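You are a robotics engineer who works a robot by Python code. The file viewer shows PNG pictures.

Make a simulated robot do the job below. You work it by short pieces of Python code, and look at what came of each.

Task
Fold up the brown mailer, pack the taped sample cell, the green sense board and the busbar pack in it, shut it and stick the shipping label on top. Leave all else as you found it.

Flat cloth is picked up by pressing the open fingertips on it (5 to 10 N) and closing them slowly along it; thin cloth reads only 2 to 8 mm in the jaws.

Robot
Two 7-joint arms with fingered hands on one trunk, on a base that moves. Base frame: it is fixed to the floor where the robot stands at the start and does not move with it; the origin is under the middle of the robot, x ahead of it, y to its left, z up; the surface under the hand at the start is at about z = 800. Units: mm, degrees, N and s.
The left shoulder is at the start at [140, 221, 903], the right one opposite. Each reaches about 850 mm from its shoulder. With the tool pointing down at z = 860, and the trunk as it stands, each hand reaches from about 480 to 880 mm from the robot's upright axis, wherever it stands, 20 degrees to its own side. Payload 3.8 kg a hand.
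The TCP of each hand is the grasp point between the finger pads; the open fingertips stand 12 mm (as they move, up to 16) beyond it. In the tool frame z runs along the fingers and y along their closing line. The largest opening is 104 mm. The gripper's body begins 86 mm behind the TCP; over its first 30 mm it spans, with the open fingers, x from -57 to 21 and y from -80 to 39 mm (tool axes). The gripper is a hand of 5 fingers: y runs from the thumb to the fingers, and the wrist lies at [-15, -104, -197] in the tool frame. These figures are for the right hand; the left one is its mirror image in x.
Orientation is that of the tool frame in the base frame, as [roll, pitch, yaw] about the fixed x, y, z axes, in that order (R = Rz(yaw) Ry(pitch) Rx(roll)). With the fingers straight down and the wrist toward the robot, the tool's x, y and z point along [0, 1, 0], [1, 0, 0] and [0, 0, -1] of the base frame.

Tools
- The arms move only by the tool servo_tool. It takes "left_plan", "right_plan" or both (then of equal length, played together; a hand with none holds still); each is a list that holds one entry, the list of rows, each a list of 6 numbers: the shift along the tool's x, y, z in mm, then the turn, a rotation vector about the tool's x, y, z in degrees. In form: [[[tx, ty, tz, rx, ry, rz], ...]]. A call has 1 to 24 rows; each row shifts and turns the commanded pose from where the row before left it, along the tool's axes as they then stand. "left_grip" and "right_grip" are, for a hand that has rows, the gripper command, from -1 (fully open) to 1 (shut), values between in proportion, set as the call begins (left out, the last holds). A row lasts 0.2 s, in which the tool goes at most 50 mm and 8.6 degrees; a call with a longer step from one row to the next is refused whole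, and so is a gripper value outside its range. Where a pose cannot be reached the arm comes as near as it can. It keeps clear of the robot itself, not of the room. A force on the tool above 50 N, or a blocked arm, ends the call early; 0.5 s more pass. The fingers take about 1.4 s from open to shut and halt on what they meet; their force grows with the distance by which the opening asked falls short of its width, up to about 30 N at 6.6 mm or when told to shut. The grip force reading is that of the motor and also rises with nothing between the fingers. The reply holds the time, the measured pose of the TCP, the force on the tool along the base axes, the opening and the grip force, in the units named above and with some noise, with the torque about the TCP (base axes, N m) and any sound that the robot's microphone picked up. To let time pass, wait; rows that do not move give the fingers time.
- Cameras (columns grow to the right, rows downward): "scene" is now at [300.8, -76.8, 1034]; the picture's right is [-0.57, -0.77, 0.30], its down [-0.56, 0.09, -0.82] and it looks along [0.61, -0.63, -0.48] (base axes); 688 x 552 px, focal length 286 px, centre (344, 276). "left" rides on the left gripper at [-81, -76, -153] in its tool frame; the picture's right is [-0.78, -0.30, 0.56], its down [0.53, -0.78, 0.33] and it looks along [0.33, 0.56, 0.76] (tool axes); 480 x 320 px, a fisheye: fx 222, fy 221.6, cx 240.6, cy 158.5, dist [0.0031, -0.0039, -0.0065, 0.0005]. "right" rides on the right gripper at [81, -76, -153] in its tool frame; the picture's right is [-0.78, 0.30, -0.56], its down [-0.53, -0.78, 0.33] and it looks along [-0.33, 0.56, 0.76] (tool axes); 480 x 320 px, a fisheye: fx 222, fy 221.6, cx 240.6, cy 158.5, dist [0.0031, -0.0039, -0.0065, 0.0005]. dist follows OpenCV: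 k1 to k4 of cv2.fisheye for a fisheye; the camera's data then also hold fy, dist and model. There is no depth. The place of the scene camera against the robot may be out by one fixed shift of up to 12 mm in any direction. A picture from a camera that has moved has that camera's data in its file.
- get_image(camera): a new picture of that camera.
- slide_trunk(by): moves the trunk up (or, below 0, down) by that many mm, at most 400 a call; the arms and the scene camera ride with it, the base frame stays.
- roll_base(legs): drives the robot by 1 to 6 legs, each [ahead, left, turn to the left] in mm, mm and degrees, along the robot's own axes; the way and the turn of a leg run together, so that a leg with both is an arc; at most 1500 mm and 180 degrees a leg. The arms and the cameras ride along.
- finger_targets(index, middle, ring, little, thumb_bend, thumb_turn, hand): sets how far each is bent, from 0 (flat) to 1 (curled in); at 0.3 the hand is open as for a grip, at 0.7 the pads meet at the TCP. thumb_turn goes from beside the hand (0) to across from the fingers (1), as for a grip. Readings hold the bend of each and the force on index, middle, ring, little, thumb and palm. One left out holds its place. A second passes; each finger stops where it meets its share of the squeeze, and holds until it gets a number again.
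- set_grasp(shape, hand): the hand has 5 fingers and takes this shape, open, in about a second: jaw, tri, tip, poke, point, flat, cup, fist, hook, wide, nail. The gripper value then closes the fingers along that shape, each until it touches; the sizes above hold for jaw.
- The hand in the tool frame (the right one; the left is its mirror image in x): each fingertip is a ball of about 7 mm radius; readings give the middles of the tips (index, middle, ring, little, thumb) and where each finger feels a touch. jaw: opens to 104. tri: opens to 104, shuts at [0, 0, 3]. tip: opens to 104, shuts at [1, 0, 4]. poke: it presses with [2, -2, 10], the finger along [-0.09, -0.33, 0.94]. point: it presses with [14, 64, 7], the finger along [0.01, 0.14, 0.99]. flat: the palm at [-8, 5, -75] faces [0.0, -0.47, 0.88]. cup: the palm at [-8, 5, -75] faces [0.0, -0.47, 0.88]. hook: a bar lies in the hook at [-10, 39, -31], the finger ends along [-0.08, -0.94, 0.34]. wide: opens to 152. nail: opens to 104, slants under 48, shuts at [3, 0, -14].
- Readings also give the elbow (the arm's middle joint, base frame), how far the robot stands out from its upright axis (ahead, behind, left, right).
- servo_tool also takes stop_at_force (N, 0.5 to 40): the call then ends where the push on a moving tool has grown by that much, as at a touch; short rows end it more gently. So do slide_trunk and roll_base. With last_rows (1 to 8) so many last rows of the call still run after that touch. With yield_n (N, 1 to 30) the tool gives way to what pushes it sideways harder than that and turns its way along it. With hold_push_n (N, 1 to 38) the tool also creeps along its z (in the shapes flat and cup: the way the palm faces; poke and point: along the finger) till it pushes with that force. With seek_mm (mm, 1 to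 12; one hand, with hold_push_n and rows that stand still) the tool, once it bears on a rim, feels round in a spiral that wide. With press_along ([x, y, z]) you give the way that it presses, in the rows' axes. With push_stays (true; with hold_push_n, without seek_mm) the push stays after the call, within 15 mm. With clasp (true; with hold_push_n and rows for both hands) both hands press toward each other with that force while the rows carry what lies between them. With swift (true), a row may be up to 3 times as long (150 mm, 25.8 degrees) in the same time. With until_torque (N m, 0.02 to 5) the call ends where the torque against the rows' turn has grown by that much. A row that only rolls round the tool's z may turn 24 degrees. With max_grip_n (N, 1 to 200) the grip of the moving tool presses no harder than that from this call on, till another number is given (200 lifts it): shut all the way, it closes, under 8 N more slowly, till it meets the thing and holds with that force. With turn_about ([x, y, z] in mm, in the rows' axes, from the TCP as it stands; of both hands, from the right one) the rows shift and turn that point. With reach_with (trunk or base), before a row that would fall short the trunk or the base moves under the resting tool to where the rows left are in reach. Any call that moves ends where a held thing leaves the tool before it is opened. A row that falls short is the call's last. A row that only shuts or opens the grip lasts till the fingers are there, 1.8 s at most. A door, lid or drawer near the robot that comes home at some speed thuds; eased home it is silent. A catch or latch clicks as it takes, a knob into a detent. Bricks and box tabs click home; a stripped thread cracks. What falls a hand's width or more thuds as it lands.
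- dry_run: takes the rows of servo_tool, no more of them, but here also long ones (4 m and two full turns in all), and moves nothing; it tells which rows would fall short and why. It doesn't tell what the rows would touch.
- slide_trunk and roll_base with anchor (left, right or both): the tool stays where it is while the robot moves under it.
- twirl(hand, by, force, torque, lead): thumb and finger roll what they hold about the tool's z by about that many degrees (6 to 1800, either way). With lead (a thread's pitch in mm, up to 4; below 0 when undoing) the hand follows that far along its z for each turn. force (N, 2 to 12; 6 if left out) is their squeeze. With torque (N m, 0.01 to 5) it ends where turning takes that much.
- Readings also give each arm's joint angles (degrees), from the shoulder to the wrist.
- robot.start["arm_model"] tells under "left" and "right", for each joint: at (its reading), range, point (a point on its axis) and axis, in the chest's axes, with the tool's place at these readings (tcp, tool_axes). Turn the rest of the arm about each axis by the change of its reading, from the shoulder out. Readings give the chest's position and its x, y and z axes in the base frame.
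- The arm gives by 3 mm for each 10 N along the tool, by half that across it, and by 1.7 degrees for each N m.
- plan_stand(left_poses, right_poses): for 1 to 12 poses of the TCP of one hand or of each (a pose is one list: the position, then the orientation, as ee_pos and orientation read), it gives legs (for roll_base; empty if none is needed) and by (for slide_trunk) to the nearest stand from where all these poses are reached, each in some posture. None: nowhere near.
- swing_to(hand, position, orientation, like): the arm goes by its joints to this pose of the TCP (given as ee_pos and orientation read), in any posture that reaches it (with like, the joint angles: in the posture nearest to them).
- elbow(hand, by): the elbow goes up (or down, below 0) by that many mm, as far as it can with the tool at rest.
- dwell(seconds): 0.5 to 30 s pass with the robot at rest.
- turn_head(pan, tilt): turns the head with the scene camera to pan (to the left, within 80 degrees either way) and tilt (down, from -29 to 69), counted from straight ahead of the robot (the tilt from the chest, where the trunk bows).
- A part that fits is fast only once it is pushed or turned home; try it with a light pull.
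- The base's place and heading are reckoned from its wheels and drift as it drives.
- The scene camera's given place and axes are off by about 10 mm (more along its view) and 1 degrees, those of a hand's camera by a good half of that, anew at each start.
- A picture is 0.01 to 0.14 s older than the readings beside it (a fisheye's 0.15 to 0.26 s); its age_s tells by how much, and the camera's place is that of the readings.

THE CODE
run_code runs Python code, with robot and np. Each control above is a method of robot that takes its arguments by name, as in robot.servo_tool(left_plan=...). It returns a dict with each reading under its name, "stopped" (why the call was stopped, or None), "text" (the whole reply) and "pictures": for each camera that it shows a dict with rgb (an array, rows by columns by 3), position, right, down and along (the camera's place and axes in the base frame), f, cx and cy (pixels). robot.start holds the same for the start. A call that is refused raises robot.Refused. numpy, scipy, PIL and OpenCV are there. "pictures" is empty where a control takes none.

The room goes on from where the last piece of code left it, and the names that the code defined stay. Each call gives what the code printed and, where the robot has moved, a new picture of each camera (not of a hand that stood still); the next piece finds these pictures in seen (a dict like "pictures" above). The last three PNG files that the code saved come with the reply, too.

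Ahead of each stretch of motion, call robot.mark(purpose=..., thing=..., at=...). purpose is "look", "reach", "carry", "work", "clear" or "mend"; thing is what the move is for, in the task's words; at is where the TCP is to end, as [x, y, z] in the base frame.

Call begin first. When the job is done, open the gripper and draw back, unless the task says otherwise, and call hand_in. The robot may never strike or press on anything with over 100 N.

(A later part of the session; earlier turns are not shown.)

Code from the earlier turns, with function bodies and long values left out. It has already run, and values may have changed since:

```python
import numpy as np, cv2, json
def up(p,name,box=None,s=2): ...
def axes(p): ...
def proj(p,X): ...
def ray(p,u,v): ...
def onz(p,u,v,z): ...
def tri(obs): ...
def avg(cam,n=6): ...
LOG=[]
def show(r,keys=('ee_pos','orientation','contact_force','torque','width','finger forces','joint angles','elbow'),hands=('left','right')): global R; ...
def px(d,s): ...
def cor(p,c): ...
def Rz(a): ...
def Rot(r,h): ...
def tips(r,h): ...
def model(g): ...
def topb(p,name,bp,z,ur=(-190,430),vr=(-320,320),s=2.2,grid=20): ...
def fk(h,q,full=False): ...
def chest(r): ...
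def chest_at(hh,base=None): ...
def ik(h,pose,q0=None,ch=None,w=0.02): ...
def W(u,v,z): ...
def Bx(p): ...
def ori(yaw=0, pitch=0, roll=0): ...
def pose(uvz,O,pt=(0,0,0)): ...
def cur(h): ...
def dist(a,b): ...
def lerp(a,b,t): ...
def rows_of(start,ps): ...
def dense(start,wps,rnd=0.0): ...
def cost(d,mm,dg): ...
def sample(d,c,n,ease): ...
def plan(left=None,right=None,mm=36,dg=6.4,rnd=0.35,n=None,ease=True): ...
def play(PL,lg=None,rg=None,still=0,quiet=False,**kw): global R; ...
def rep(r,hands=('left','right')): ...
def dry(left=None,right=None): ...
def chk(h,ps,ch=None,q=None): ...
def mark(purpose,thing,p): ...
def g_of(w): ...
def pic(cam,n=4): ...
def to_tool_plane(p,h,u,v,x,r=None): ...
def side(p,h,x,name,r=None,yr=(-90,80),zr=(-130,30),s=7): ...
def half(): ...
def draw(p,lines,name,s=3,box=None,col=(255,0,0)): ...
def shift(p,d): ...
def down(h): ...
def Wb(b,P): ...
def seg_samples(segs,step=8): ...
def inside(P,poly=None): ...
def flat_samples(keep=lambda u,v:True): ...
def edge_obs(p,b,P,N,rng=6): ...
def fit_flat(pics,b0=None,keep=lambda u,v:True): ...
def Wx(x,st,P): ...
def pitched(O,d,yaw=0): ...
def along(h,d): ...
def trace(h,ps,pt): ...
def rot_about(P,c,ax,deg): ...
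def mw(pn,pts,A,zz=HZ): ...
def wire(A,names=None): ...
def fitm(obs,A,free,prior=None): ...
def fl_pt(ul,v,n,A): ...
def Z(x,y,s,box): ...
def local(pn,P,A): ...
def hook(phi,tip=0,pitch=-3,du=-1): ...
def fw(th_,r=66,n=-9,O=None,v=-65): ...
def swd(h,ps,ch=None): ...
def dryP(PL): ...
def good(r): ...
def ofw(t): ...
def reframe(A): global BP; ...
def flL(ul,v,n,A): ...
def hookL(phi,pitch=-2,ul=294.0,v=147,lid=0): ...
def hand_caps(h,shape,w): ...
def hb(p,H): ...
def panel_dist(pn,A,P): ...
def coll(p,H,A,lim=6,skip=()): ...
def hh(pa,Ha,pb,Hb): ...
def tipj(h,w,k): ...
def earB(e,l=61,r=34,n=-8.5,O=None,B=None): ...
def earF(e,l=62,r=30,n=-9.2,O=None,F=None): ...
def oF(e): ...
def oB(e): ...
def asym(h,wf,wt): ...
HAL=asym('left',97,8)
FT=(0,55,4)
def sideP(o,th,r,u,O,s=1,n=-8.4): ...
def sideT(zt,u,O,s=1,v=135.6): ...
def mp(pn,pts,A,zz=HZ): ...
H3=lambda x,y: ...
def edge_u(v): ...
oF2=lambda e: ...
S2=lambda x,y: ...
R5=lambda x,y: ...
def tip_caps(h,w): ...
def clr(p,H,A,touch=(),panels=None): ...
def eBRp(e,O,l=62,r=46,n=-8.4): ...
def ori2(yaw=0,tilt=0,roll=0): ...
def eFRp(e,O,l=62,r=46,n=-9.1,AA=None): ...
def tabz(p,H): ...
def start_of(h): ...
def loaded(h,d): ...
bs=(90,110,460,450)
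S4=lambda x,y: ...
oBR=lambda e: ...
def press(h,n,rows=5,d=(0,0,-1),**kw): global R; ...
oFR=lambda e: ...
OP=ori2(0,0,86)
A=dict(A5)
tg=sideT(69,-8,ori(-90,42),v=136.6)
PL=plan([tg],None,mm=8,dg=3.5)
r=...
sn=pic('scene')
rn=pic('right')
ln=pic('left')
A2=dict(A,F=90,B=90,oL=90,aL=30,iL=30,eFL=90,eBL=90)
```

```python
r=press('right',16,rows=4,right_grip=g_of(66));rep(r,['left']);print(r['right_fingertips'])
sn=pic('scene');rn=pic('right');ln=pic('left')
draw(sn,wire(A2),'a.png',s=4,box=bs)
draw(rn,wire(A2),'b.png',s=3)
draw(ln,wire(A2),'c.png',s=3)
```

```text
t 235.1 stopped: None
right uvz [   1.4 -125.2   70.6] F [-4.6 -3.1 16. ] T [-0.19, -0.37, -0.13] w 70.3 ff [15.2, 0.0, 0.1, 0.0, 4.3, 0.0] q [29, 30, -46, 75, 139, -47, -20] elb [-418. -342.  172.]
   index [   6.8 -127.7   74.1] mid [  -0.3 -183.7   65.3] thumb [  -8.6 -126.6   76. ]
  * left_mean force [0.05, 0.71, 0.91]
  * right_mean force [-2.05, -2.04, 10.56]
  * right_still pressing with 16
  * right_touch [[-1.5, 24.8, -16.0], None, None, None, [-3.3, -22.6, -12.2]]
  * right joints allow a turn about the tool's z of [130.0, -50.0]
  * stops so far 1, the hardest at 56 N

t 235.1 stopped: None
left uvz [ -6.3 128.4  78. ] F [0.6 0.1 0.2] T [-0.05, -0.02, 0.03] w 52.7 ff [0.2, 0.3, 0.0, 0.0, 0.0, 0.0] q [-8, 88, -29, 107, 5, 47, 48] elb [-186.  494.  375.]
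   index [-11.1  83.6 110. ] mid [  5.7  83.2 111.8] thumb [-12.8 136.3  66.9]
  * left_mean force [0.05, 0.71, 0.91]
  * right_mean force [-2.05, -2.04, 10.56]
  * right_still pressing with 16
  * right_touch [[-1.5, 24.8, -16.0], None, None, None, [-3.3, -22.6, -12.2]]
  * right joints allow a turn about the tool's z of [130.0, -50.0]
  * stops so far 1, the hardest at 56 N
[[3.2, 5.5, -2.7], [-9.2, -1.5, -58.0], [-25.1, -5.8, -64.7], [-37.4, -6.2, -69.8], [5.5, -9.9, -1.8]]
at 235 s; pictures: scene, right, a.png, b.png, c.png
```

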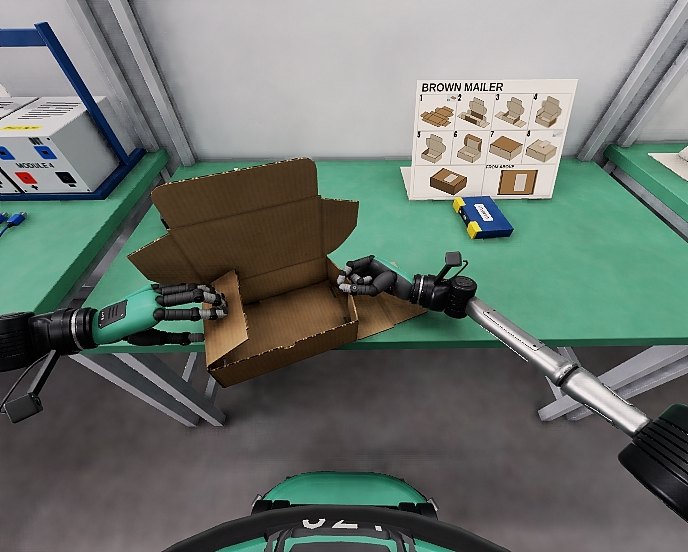

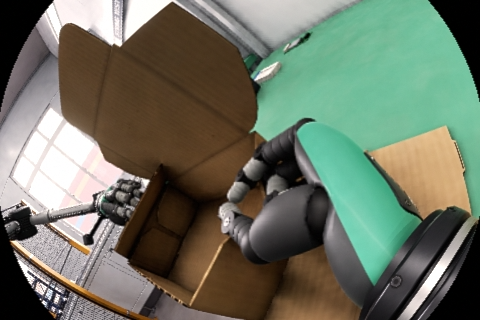

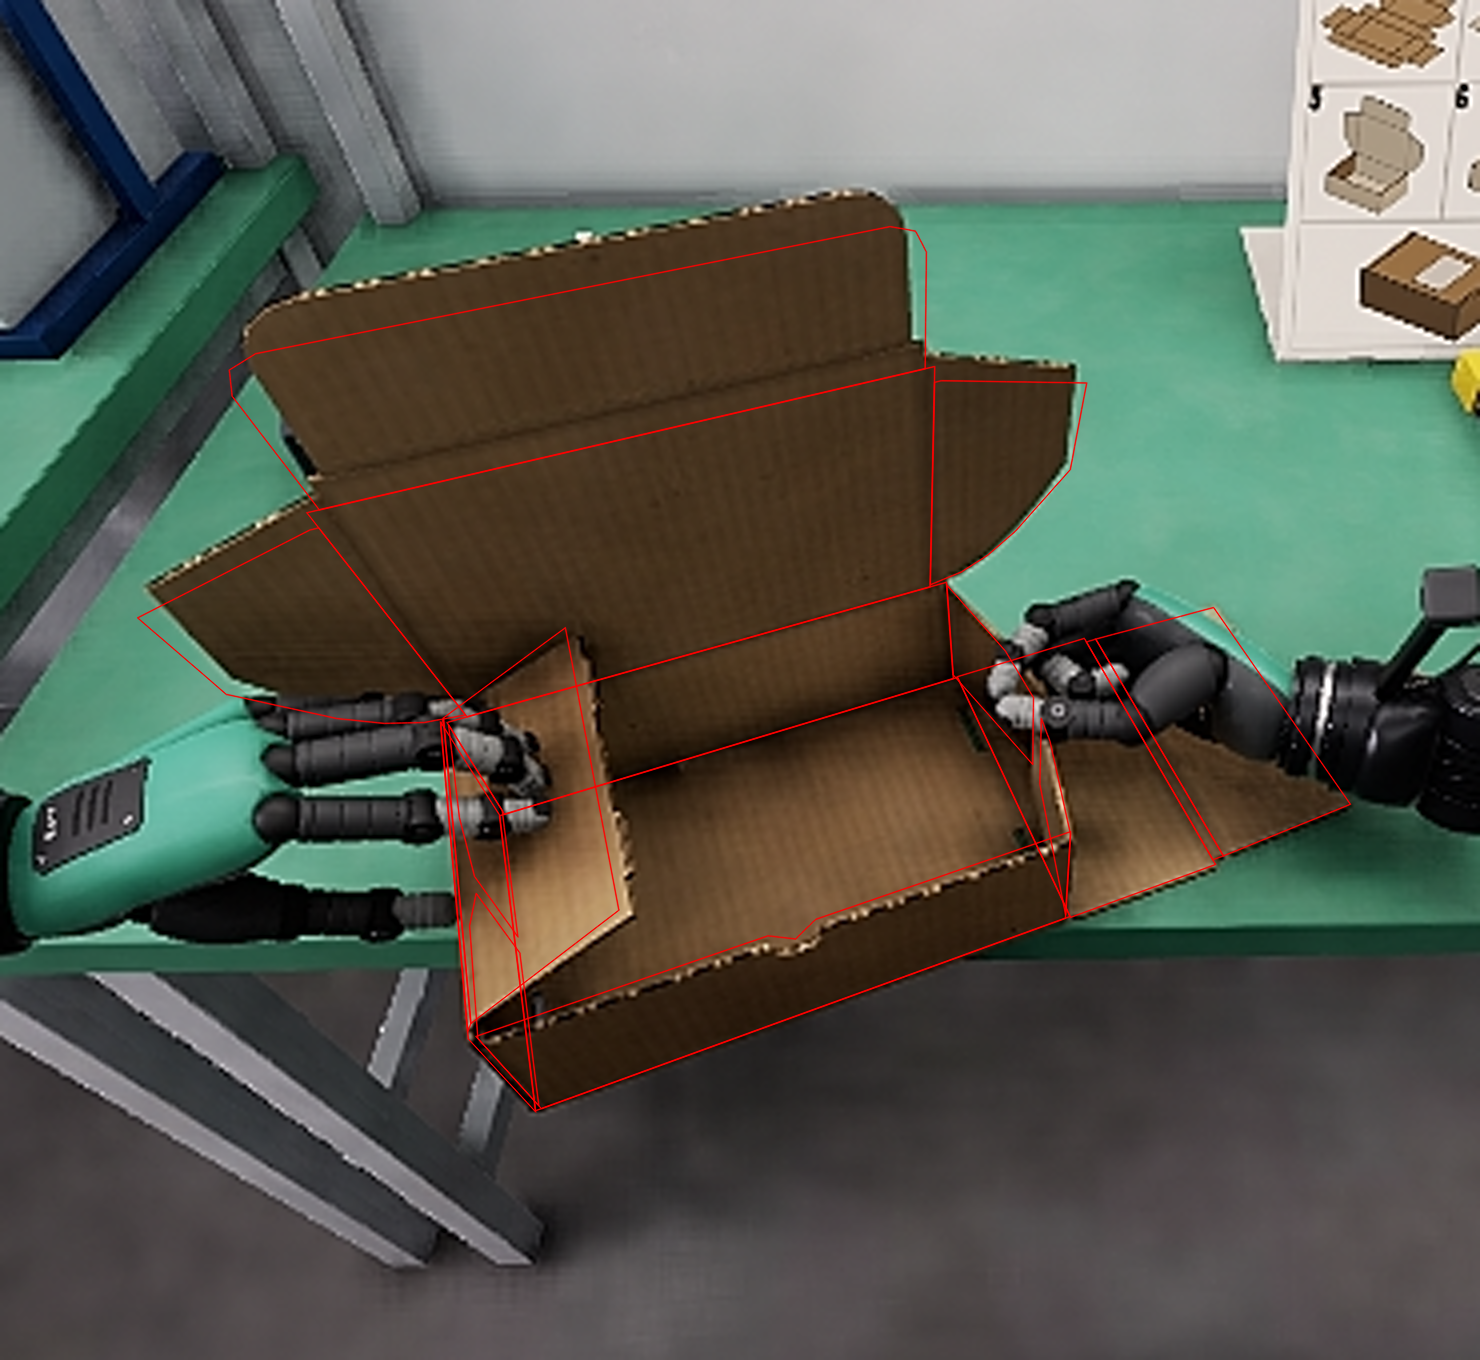

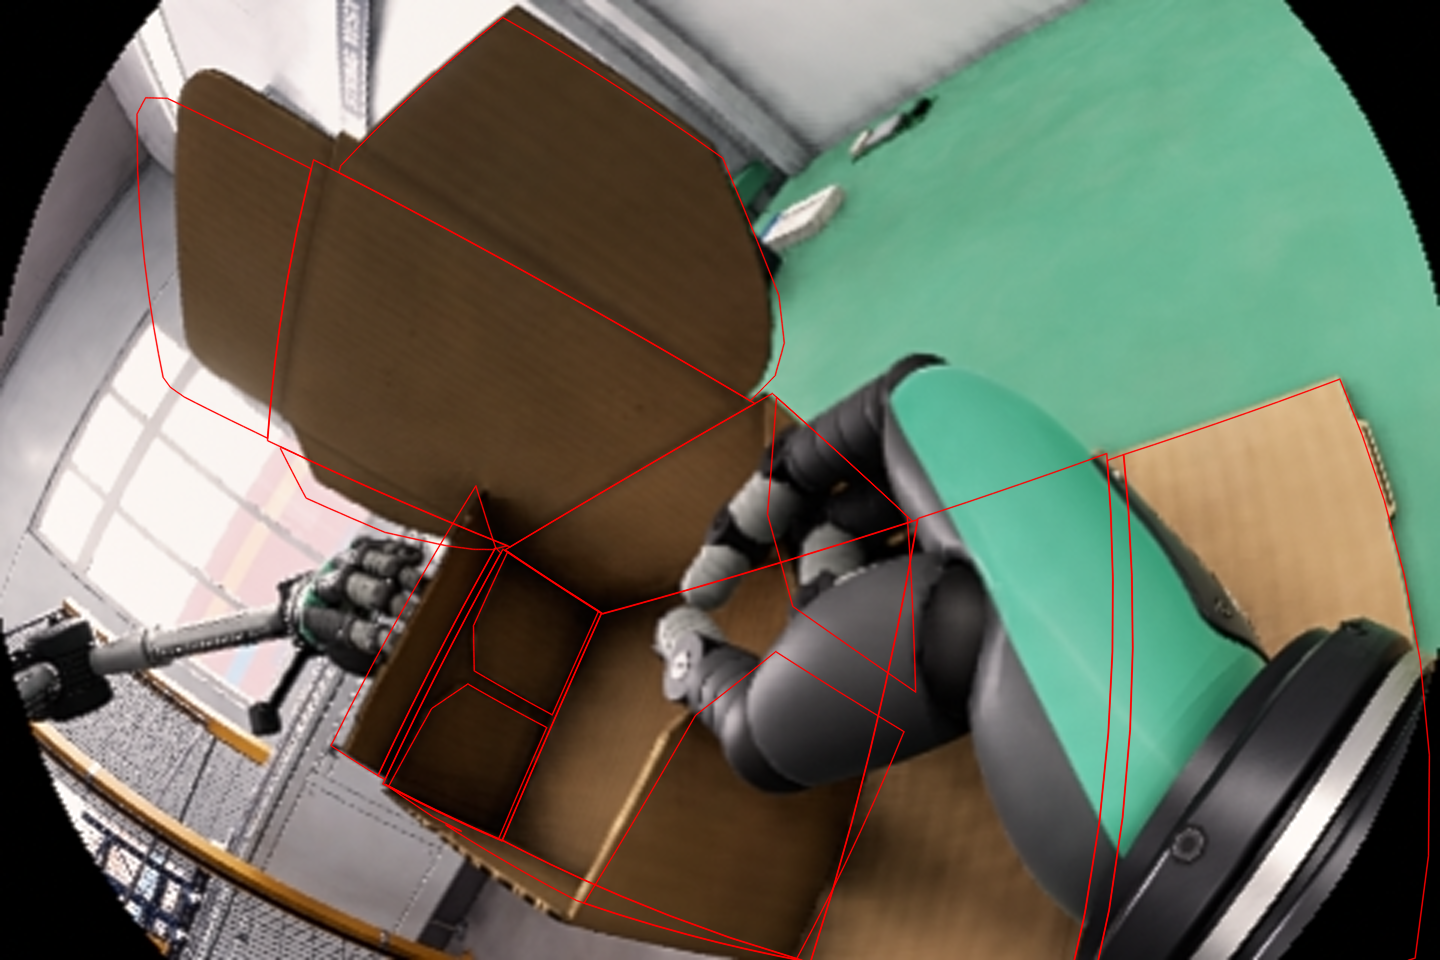

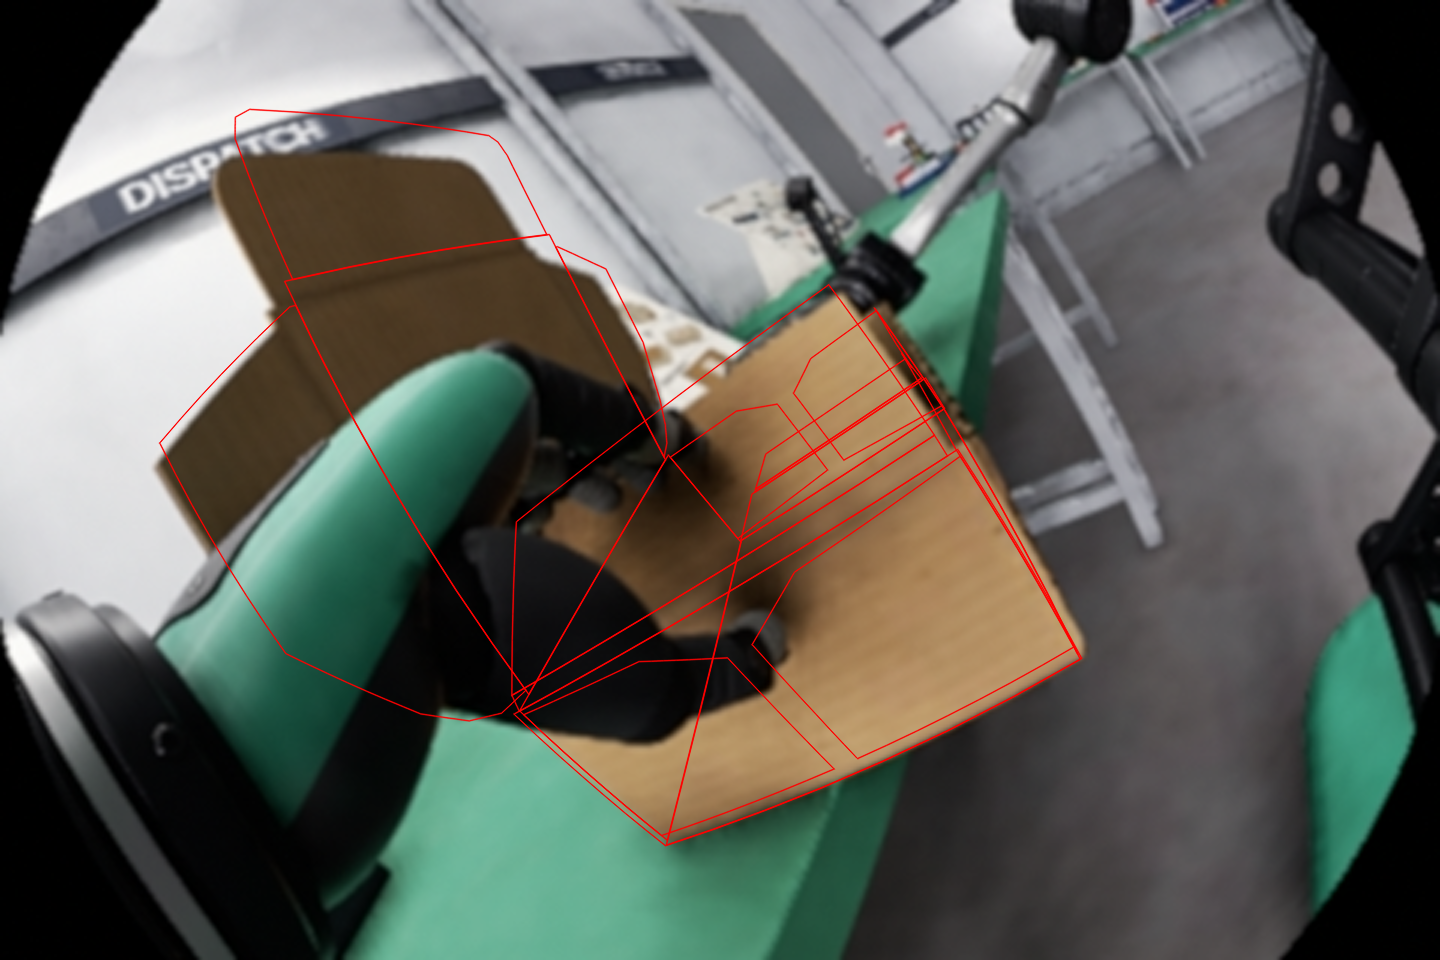

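```python
A.update(F=88,B=89.5,oL=90,aL=31,iL=31,eFL=90,eBL=90,lid=13,eFR=80,eBR=78)
p2=[sideT(zt,u,ori(-90,pt),v=135.4) for zt,pt,u in[(65,35,-13),(61,24,-15),(57,12,-17),(53,0,-18)]]
for p in p2:
    f=Bx(p[0]+p[1]@FT);d=np.array([124-f[1],f[2]-81]);rr=np.hypot(*d);th=np.degrees(np.arctan2(*d)+np.arcsin(7/rr))
    print(Bx(p[0]).round(0),'r',round(rr),'th',round(th),coll(p,HAL,dict(A,aL=th/2,iL=th/2),lim=10))
PL=plan(p2,None,mm=8,dg=3.5)
if dryP(PL):
    mark('work','brown mailer: fold the left inner wall down',PL['left'][-1])
    r=play(PL,stop_at_force=9);rep(r,['right'])
    sn=pic('scene');rn=pic('right');ln=pic('left')
    A2=dict(A,aL=62,iL=62)
    draw(sn,wire(A2),'a.png',s=4,box=bs)
    draw(rn,wire(A2),'b.png',s=3)
    draw(ln,wire(A2),'c.png',s=3)
```

```text
[ -9. 125.  76.] r 51 th 71 eFL-thumbT:0 eBL-thumbT:8 oL-thumbT:-2 aL-thumbT:7 iL-index:9 iL-indexT:-5 iL-middle:8 iL-middleT:-5 iL-ringT:-1
[-11. 123.  70.] r 53 th 90 eFL-thumbT:0 eBL-thumbT:9 oL-thumbT:-2 iL-index:8 iL-indexT:-5 iL-middle:8 iL-middleT:-5 iL-ringT:-1
[-13. 122.  63.] r 58 th 108 eFL-thumbT:-0 oL-thumbT:-3 iL-index:7 iL-indexT:-5 iL-middle:7 iL-middleT:-5 iL-ringT:-1
[-14. 121.  56.] r 65 th 123 eFL-thumbT:-0 oL-thumb:8 oL-thumbT:-3 aL-thumb:10 iL-index:7 iL-indexT:-4 iL-middle:6 iL-middleT:-5 iL-ringT:-1
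12 rows; every row is in reach
left shoulder-wrist 351 410; 
left err [4.1 0.3]; 
t 238.2 stopped: None
left uvz [-13.8 120.4  60. ] F [ 0.8 -0.5  1.7] T [-0.07, 0.03, -0.02] w 48.8 ff [1.9, 0.0, 0.0, 0.1, 0.9, 0.0] q [3, 78, -20, 123, -87, 48, 138] elb [-183.  490.  333.]
   index [-19.7  70.   55.4] mid [-2.7 64.8 56. ] thumb [-19.8 132.2  57.9]
  * left_touch [[-6.3, 48.2, 9.0], None, None, None, [-5.9, -5.7, 2.6]]
  * right_still pressing with 16
  * right_touch [[-1.1, 24.3, -16.1], None, None, None, [-3.4, -22.1, -12.1]]
  * left joints allow a turn about the tool's z of [330.0, -20.0]
  * stops so far 1, the hardest at 56 N

t 238.2 stopped: None
right uvz [   1.  -125.3   70.8] F [-5.6 -4.2 17. ] T [-0.24, -0.24, -0.12] w 70.6 ff [14.9, 0.1, 0.1, 0.1, 5.6, 0.1] q [29, 30, -46, 75, 139, -46, -20] elb [-418. -342.  172.]
   index [   6.8 -127.3   75. ] mid [  -0.7 -183.8   65.6] thumb [  -9.7 -125.1   75.5]
  * left_touch [[-6.3, 48.2, 9.0], None, None, None, [-5.9, -5.7, 2.6]]
  * right_still pressing with 16
  * right_touch [[-1.1, 24.3, -16.1], None, None, None, [-3.4, -22.1, -12.1]]
  * left joints allow a turn about the tool's z of [330.0, -20.0]
  * stops so far 1, the hardest at 56 N
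at 238 s; pictures: scene, left, a.png, b.png, c.png
```

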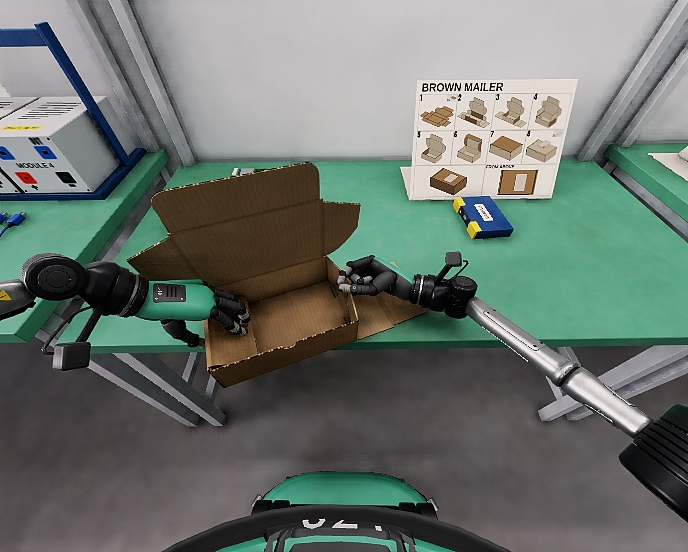

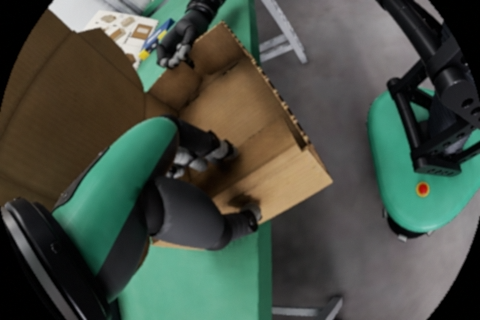

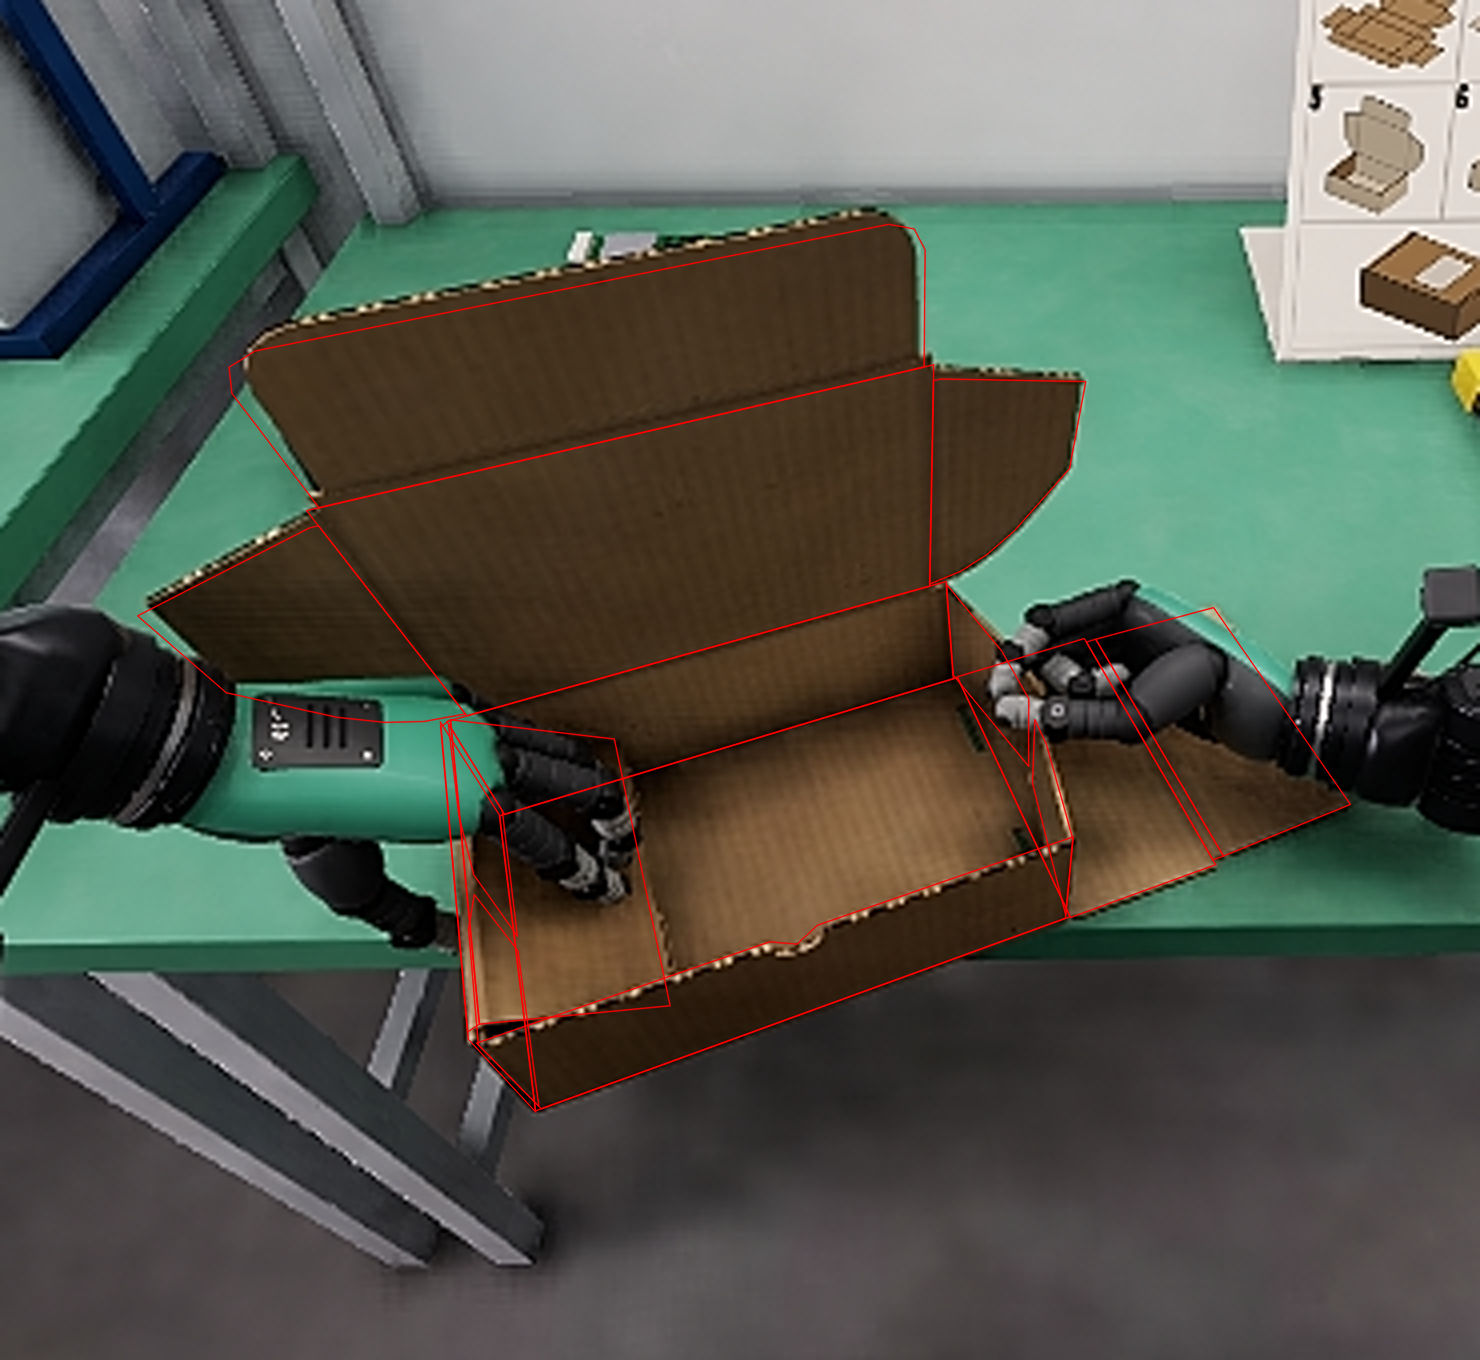

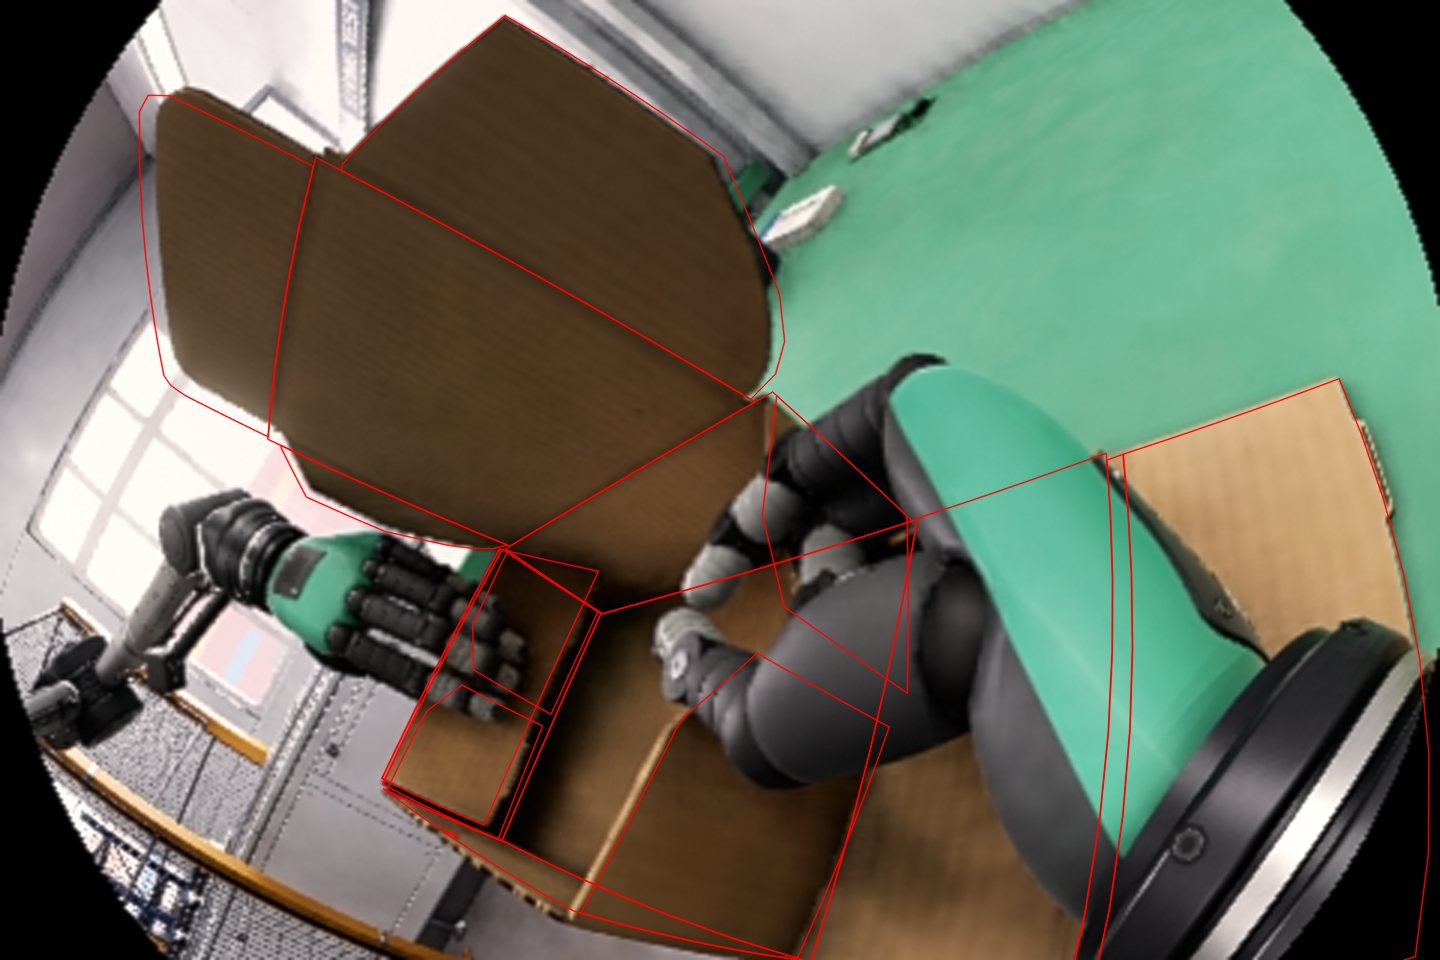

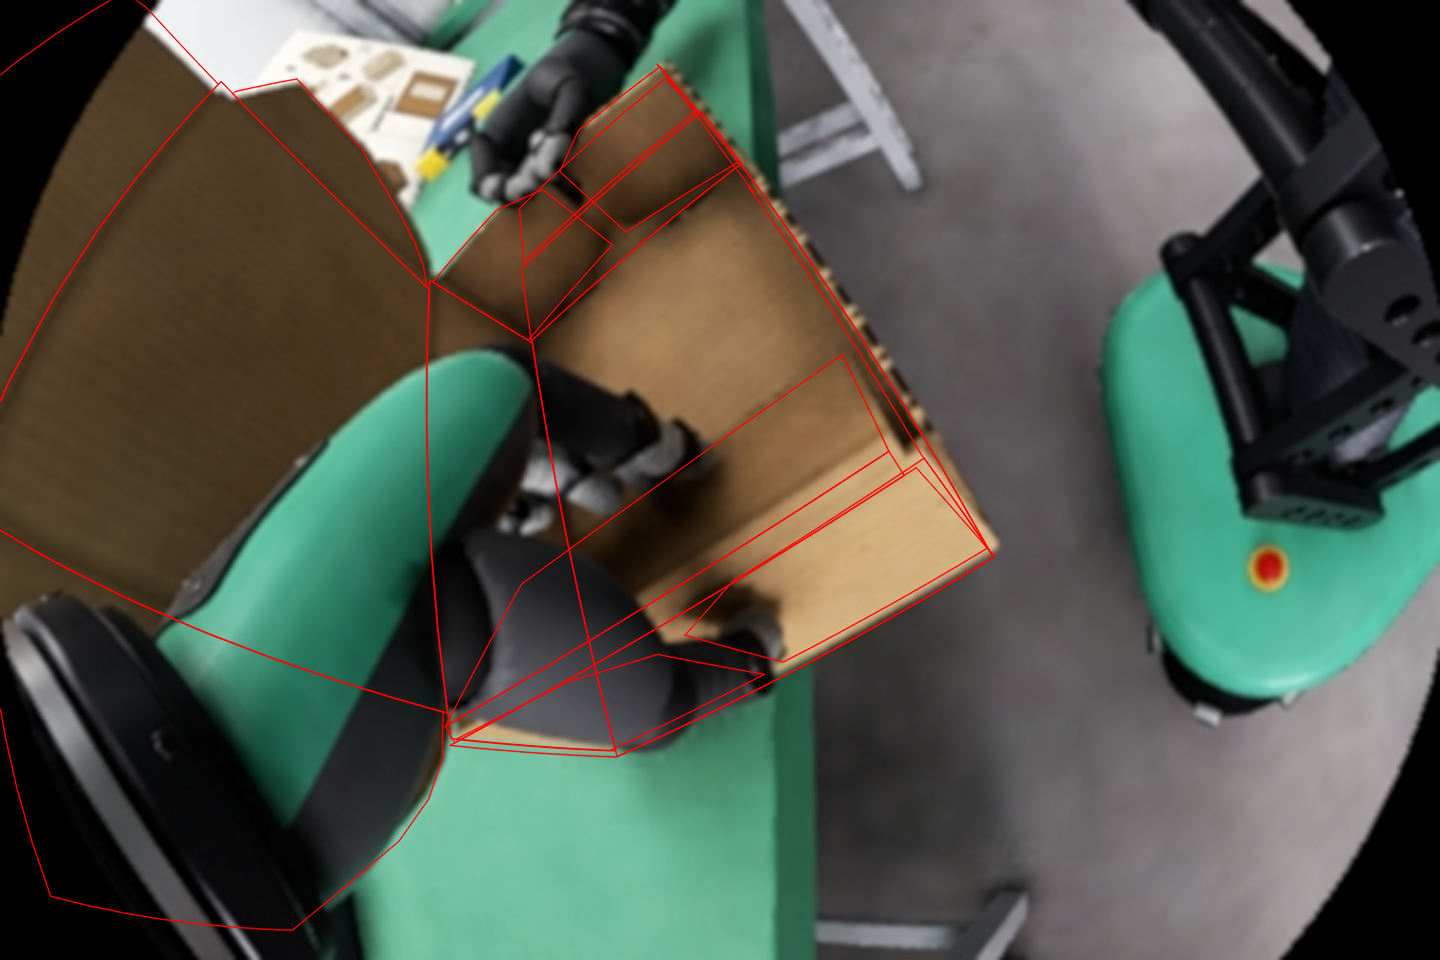

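```python
mark('work','brown mailer: press the left inner wall against the ears',cur('left'))
r=robot.finger_targets(index=0.73,middle=0.73,ring=0.73,little=0.7,hand='left');R=r;LOG.append(r);rep(r,['left','right']);print(r['left_fingertips'],r['left_bend'])
sn=pic('scene');rn=pic('right');ln=pic('left')
A2=dict(A,aL=90,iL=90,lid=12)
draw(sn,wire(A2),'a.png',s=4,box=bs)
up(rn,'b.png',(100,150,260,300),7)
draw(ln,wire(A2),'c.png',s=3)
```

```text
t 239.4 stopped: None
left uvz [-13.8 120.1  59.9] F [ 0.6 -2.1  1.2] T [0.02, 0.02, -0.16] w 51.2 ff [0.0, 0.0, 4.9, 0.0, 3.0, 0.0] q [3, 78, -20, 123, -87, 48, 137] elb [-184.  485.  330.]
   index [-20.7  68.3  55.3] mid [ 0.7 96.4 58.5] thumb [-20.4 134.6  56.4]
right uvz [   1.5 -125.3   70.5] F [-3.  -2.5 16.2] T [-0.19, -0.26, -0.11] w 70.6 ff [14.0, 0.0, 0.1, 0.0, 5.2, 0.1] q [29, 30, -46, 75, 139, -47, -20] elb [-418. -342.  172.]
   index [   7.9 -127.5   75.1] mid [  -0.2 -183.8   65.3] thumb [  -8.8 -126.7   75.3]
  * left_mean force [0.38, -0.58, 2.01]
  * left_touch [None, None, [32.0, 14.5, 4.9], None, [-6.5, -8.0, 3.7]]
  * right_mean force [-3.37, -4.32, 16.56]
  * right_still pressing with 16
  * right_touch [[-2.1, 25.5, -15.6], None, None, None, [-1.6, -21.5, -11.0]]
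  * stops so far 1, the hardest at 56 N
[[-6.8, 51.7, 4.9], [14.5, 23.6, 1.6], [30.3, 17.0, -1.0], [45.8, 14.8, -9.4], [-6.7, -14.5, 3.4]] [0.34, 0.59, 0.64, 0.64, 0.65, 0.98]
at 240 s; pictures: scene, a.png, b.png, c.png
```

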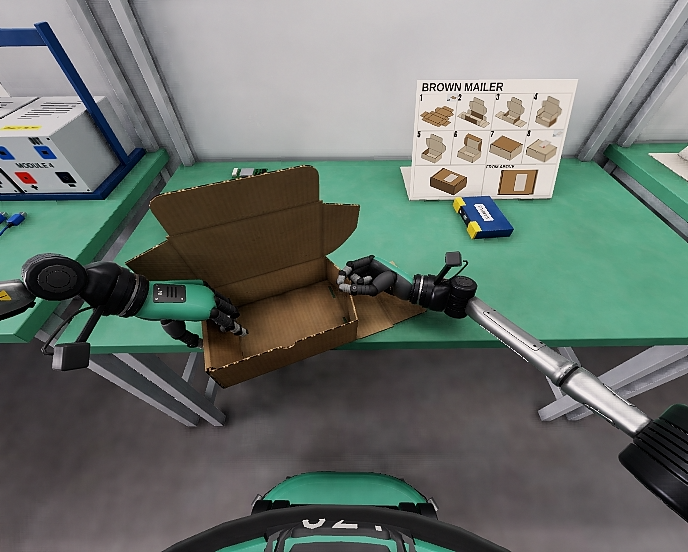

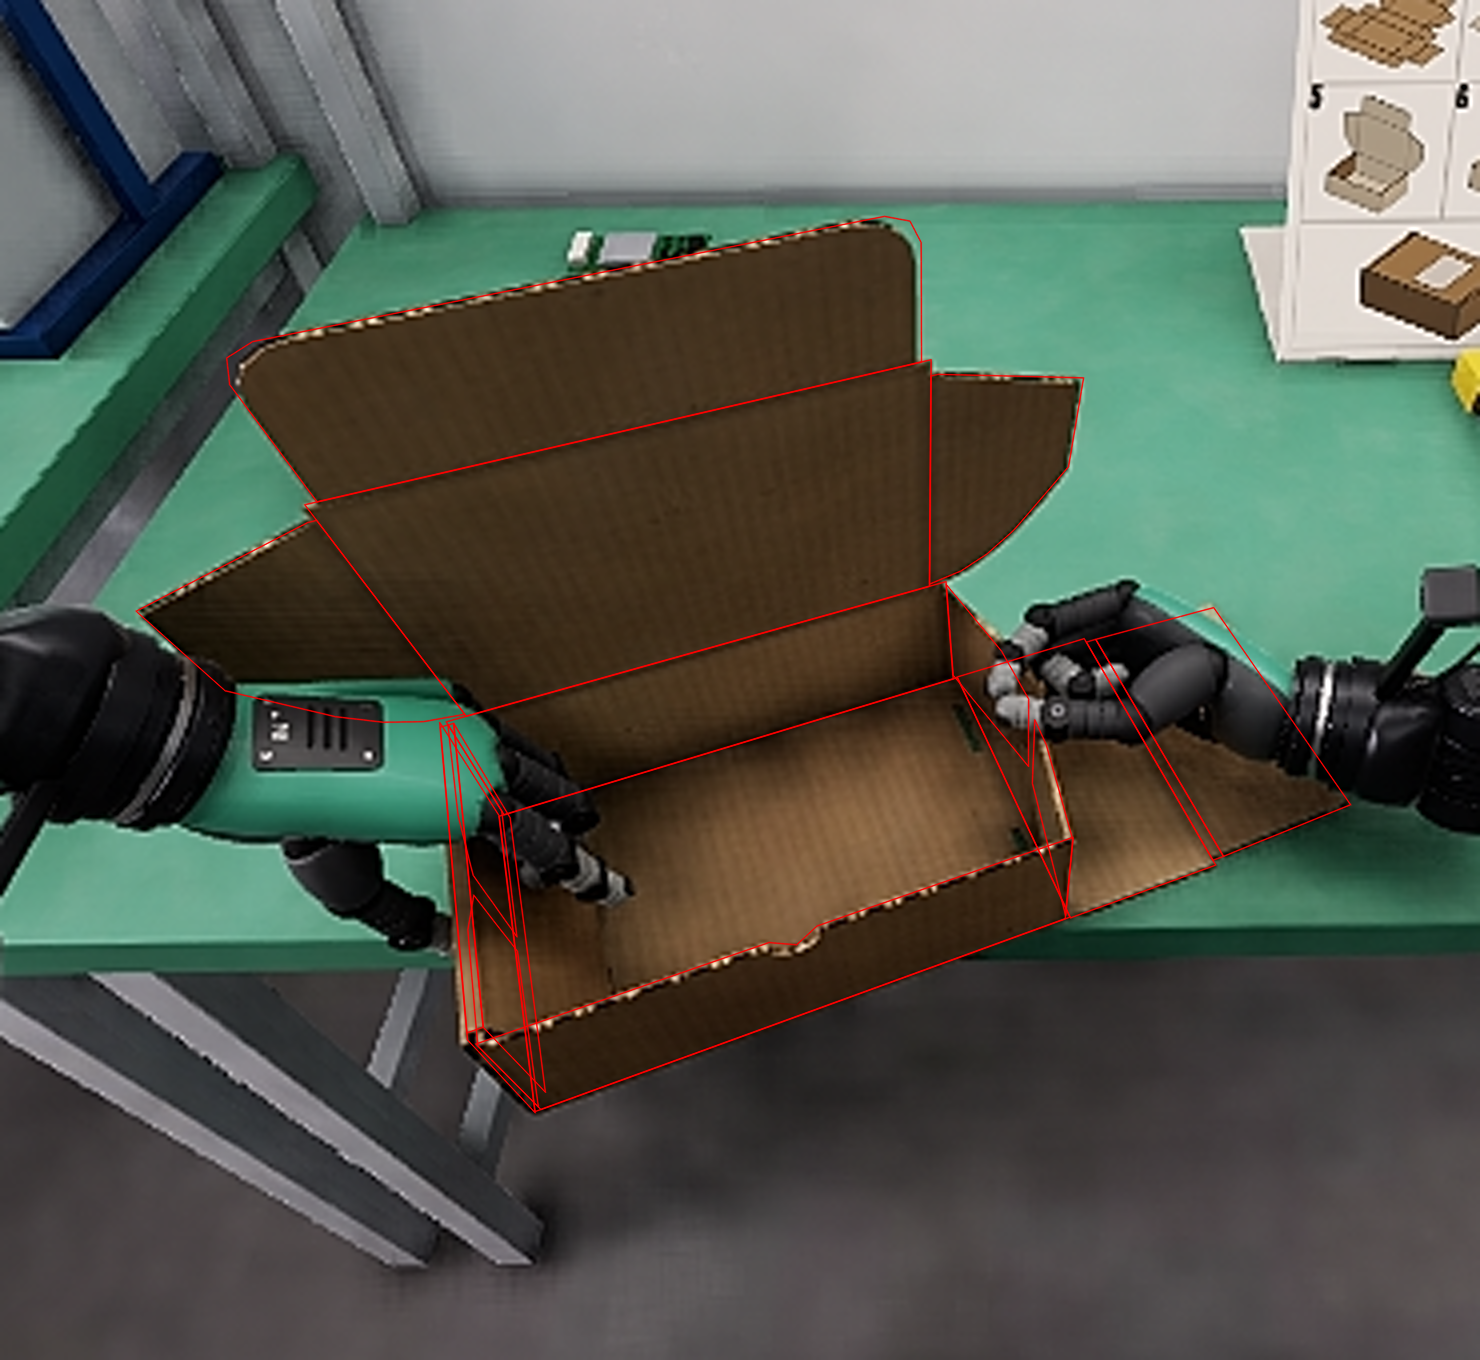

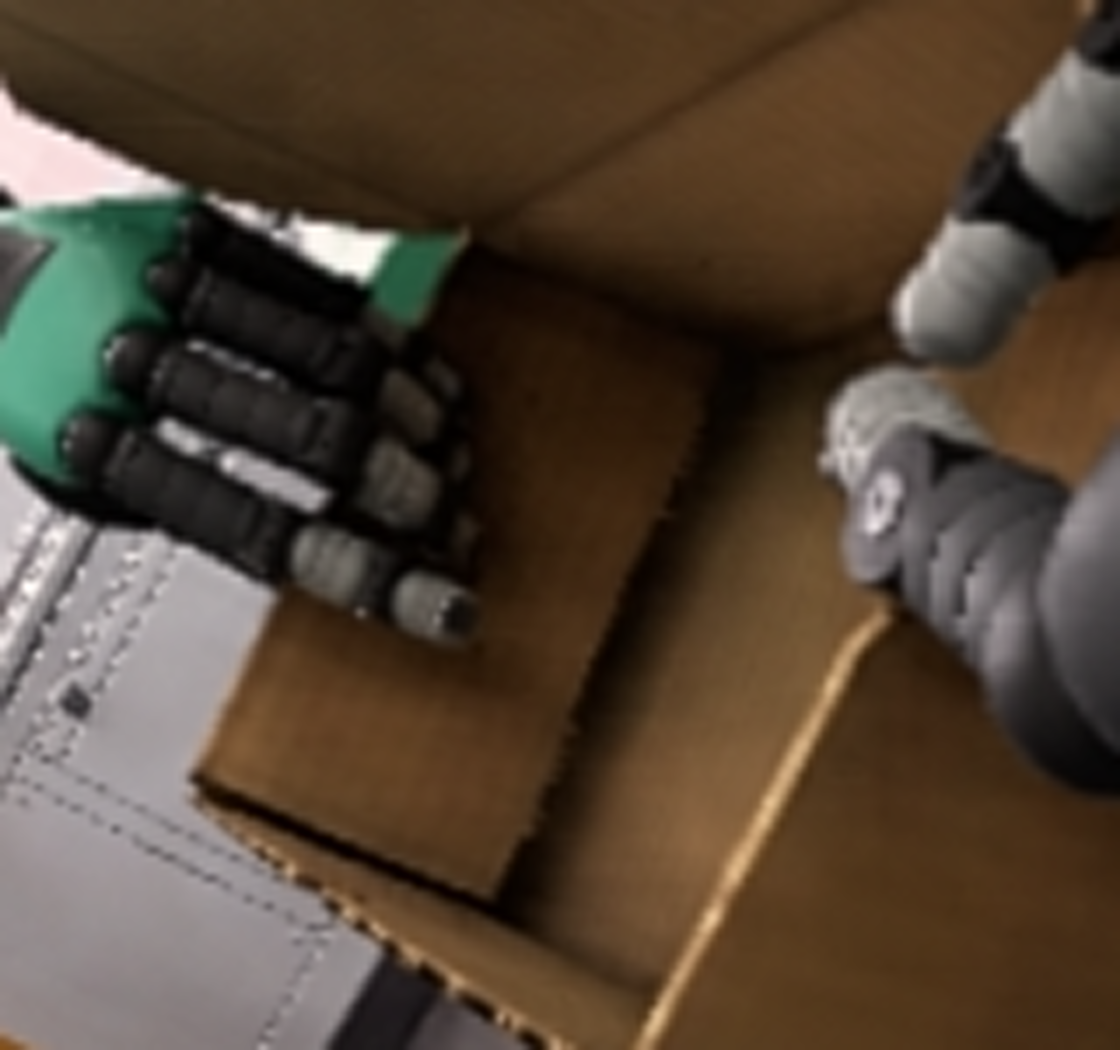

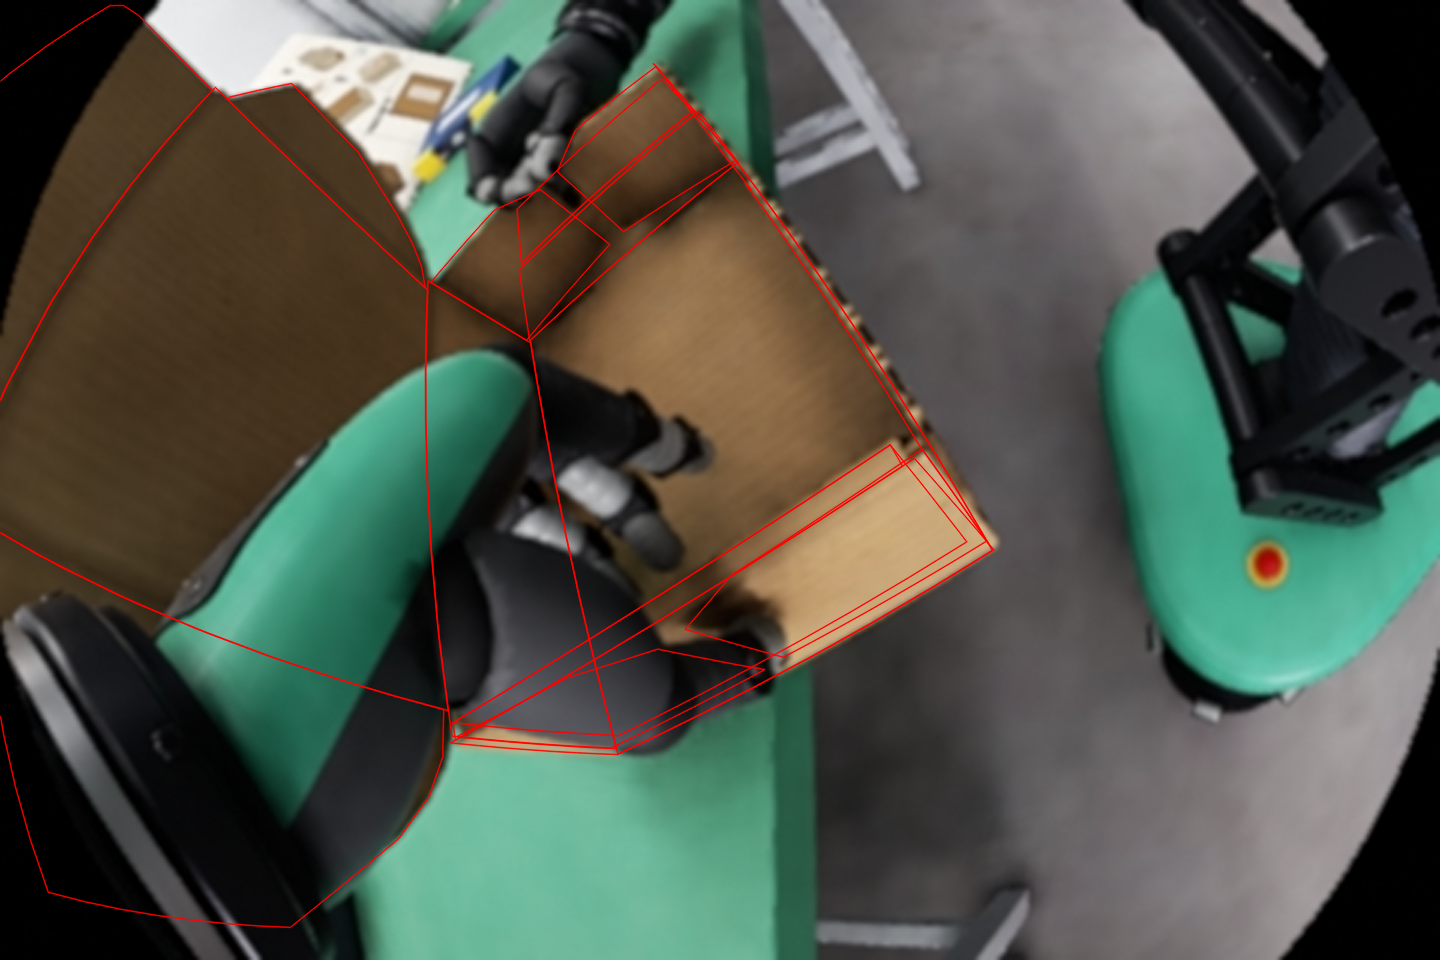

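```python
tg=pose((-13,123,39),ori(-90,0))
print(coll(tg,hand_caps('left','jaw',8),A2,lim=8))
PL=plan([tg],None,mm=7)
mark('work','brown mailer: press the left inner wall against the ears',tg)
r=play(PL,lg=1,still=4,max_grip_n=24);rep(r,['right']);print(r['left_fingertips'],r['left_bend'],r['left_gripper_force']);print([l for l in r['text'].split('\n') if 'sound' in l or 'click' in l or 'hear' in l])
sn=pic('scene');rn=pic('right');ln=pic('left')
draw(sn,wire(A2),'a.png',s=4,box=bs)
up(rn,'b.png',(100,150,260,300),7)
draw(ln,wire(A2),'c.png',s=3)
```

```text
eFL-indexT:4 eFL-middleT:4 eFL-thumbT:2 eBL-littleT:4 eBL-middleT:5 eBL-ringT:4 oL-indexT:6 oL-littleT:6 oL-middleT:6 oL-ringT:6 oL-thumbT:-1 iL-indexT:0 iL-littleT:0 iL-middleT:0 iL-ringT:0 iL-thumbT:5
left err [3.2 0.5]; 
t 241.6 stopped: None
left uvz [-13.3 126.1  38.2] F [-0.4  8.   6.2] T [-0.09, -0.02, -0.13] w 42.7 ff [0.0, 10.0, 0.0, 0.0, 17.2, 0.0] q [3, 76, -22, 121, -90, 47, 136] elb [-187.  482.  323.]
   index [-17.9  90.2  29.5] mid [ -2.6 104.7  35.6] thumb [-13.4 138.4  37.2]
  * left_mean force [-1.74, 7.37, 5.4]
  * left_touch [None, [12.2, 17.4, 6.0], None, None, [-0.4, -6.9, 1.7]]
  * right_mean force [-0.64, -2.97, 15.03]
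  * right_still pressing with 16
  * right_touch [[-1.8, 28.0, -14.8], None, None, None, [-1.9, -22.1, -11.2]]
  * left joints allow a turn about the tool's z of [330.0, -20.0]
  * stops so far 1, the hardest at 56 N

t 241.6 stopped: None
right uvz [   2.2 -124.7   71. ] F [-1.  -3.1 15.1] T [-0.17, -0.26, -0.06] w 70.6 ff [12.0, 0.0, 0.0, 0.1, 5.1, 0.1] q [29, 30, -46, 75, 139, -47, -20] elb [-414. -338.  167.]
   index [  12.  -125.6   73.9] mid [   0.6 -183.1   65.8] thumb [  -9.4 -124.9   74.9]
  * left_mean force [-1.74, 7.37, 5.4]
  * left_touch [None, [12.2, 17.4, 6.0], None, None, [-0.4, -6.9, 1.7]]
  * right_mean force [-0.64, -2.97, 15.03]
  * right_still pressing with 16
  * right_touch [[-1.8, 28.0, -14.8], None, None, None, [-1.9, -22.1, -11.2]]
  * left joints allow a turn about the tool's z of [330.0, -20.0]
  * stops so far 1, the hardest at 56 N
[[-4.5, 36.0, 8.4], [10.8, 21.4, 2.5], [26.3, 30.0, 0.2], [42.6, 35.7, -12.7], [-0.1, -12.3, 1.1]] [0.43, 0.6, 0.53, 0.51, 0.63, 1.0] 24.0
[]
at 242 s; pictures: scene, left, a.png, b.png, c.png
```

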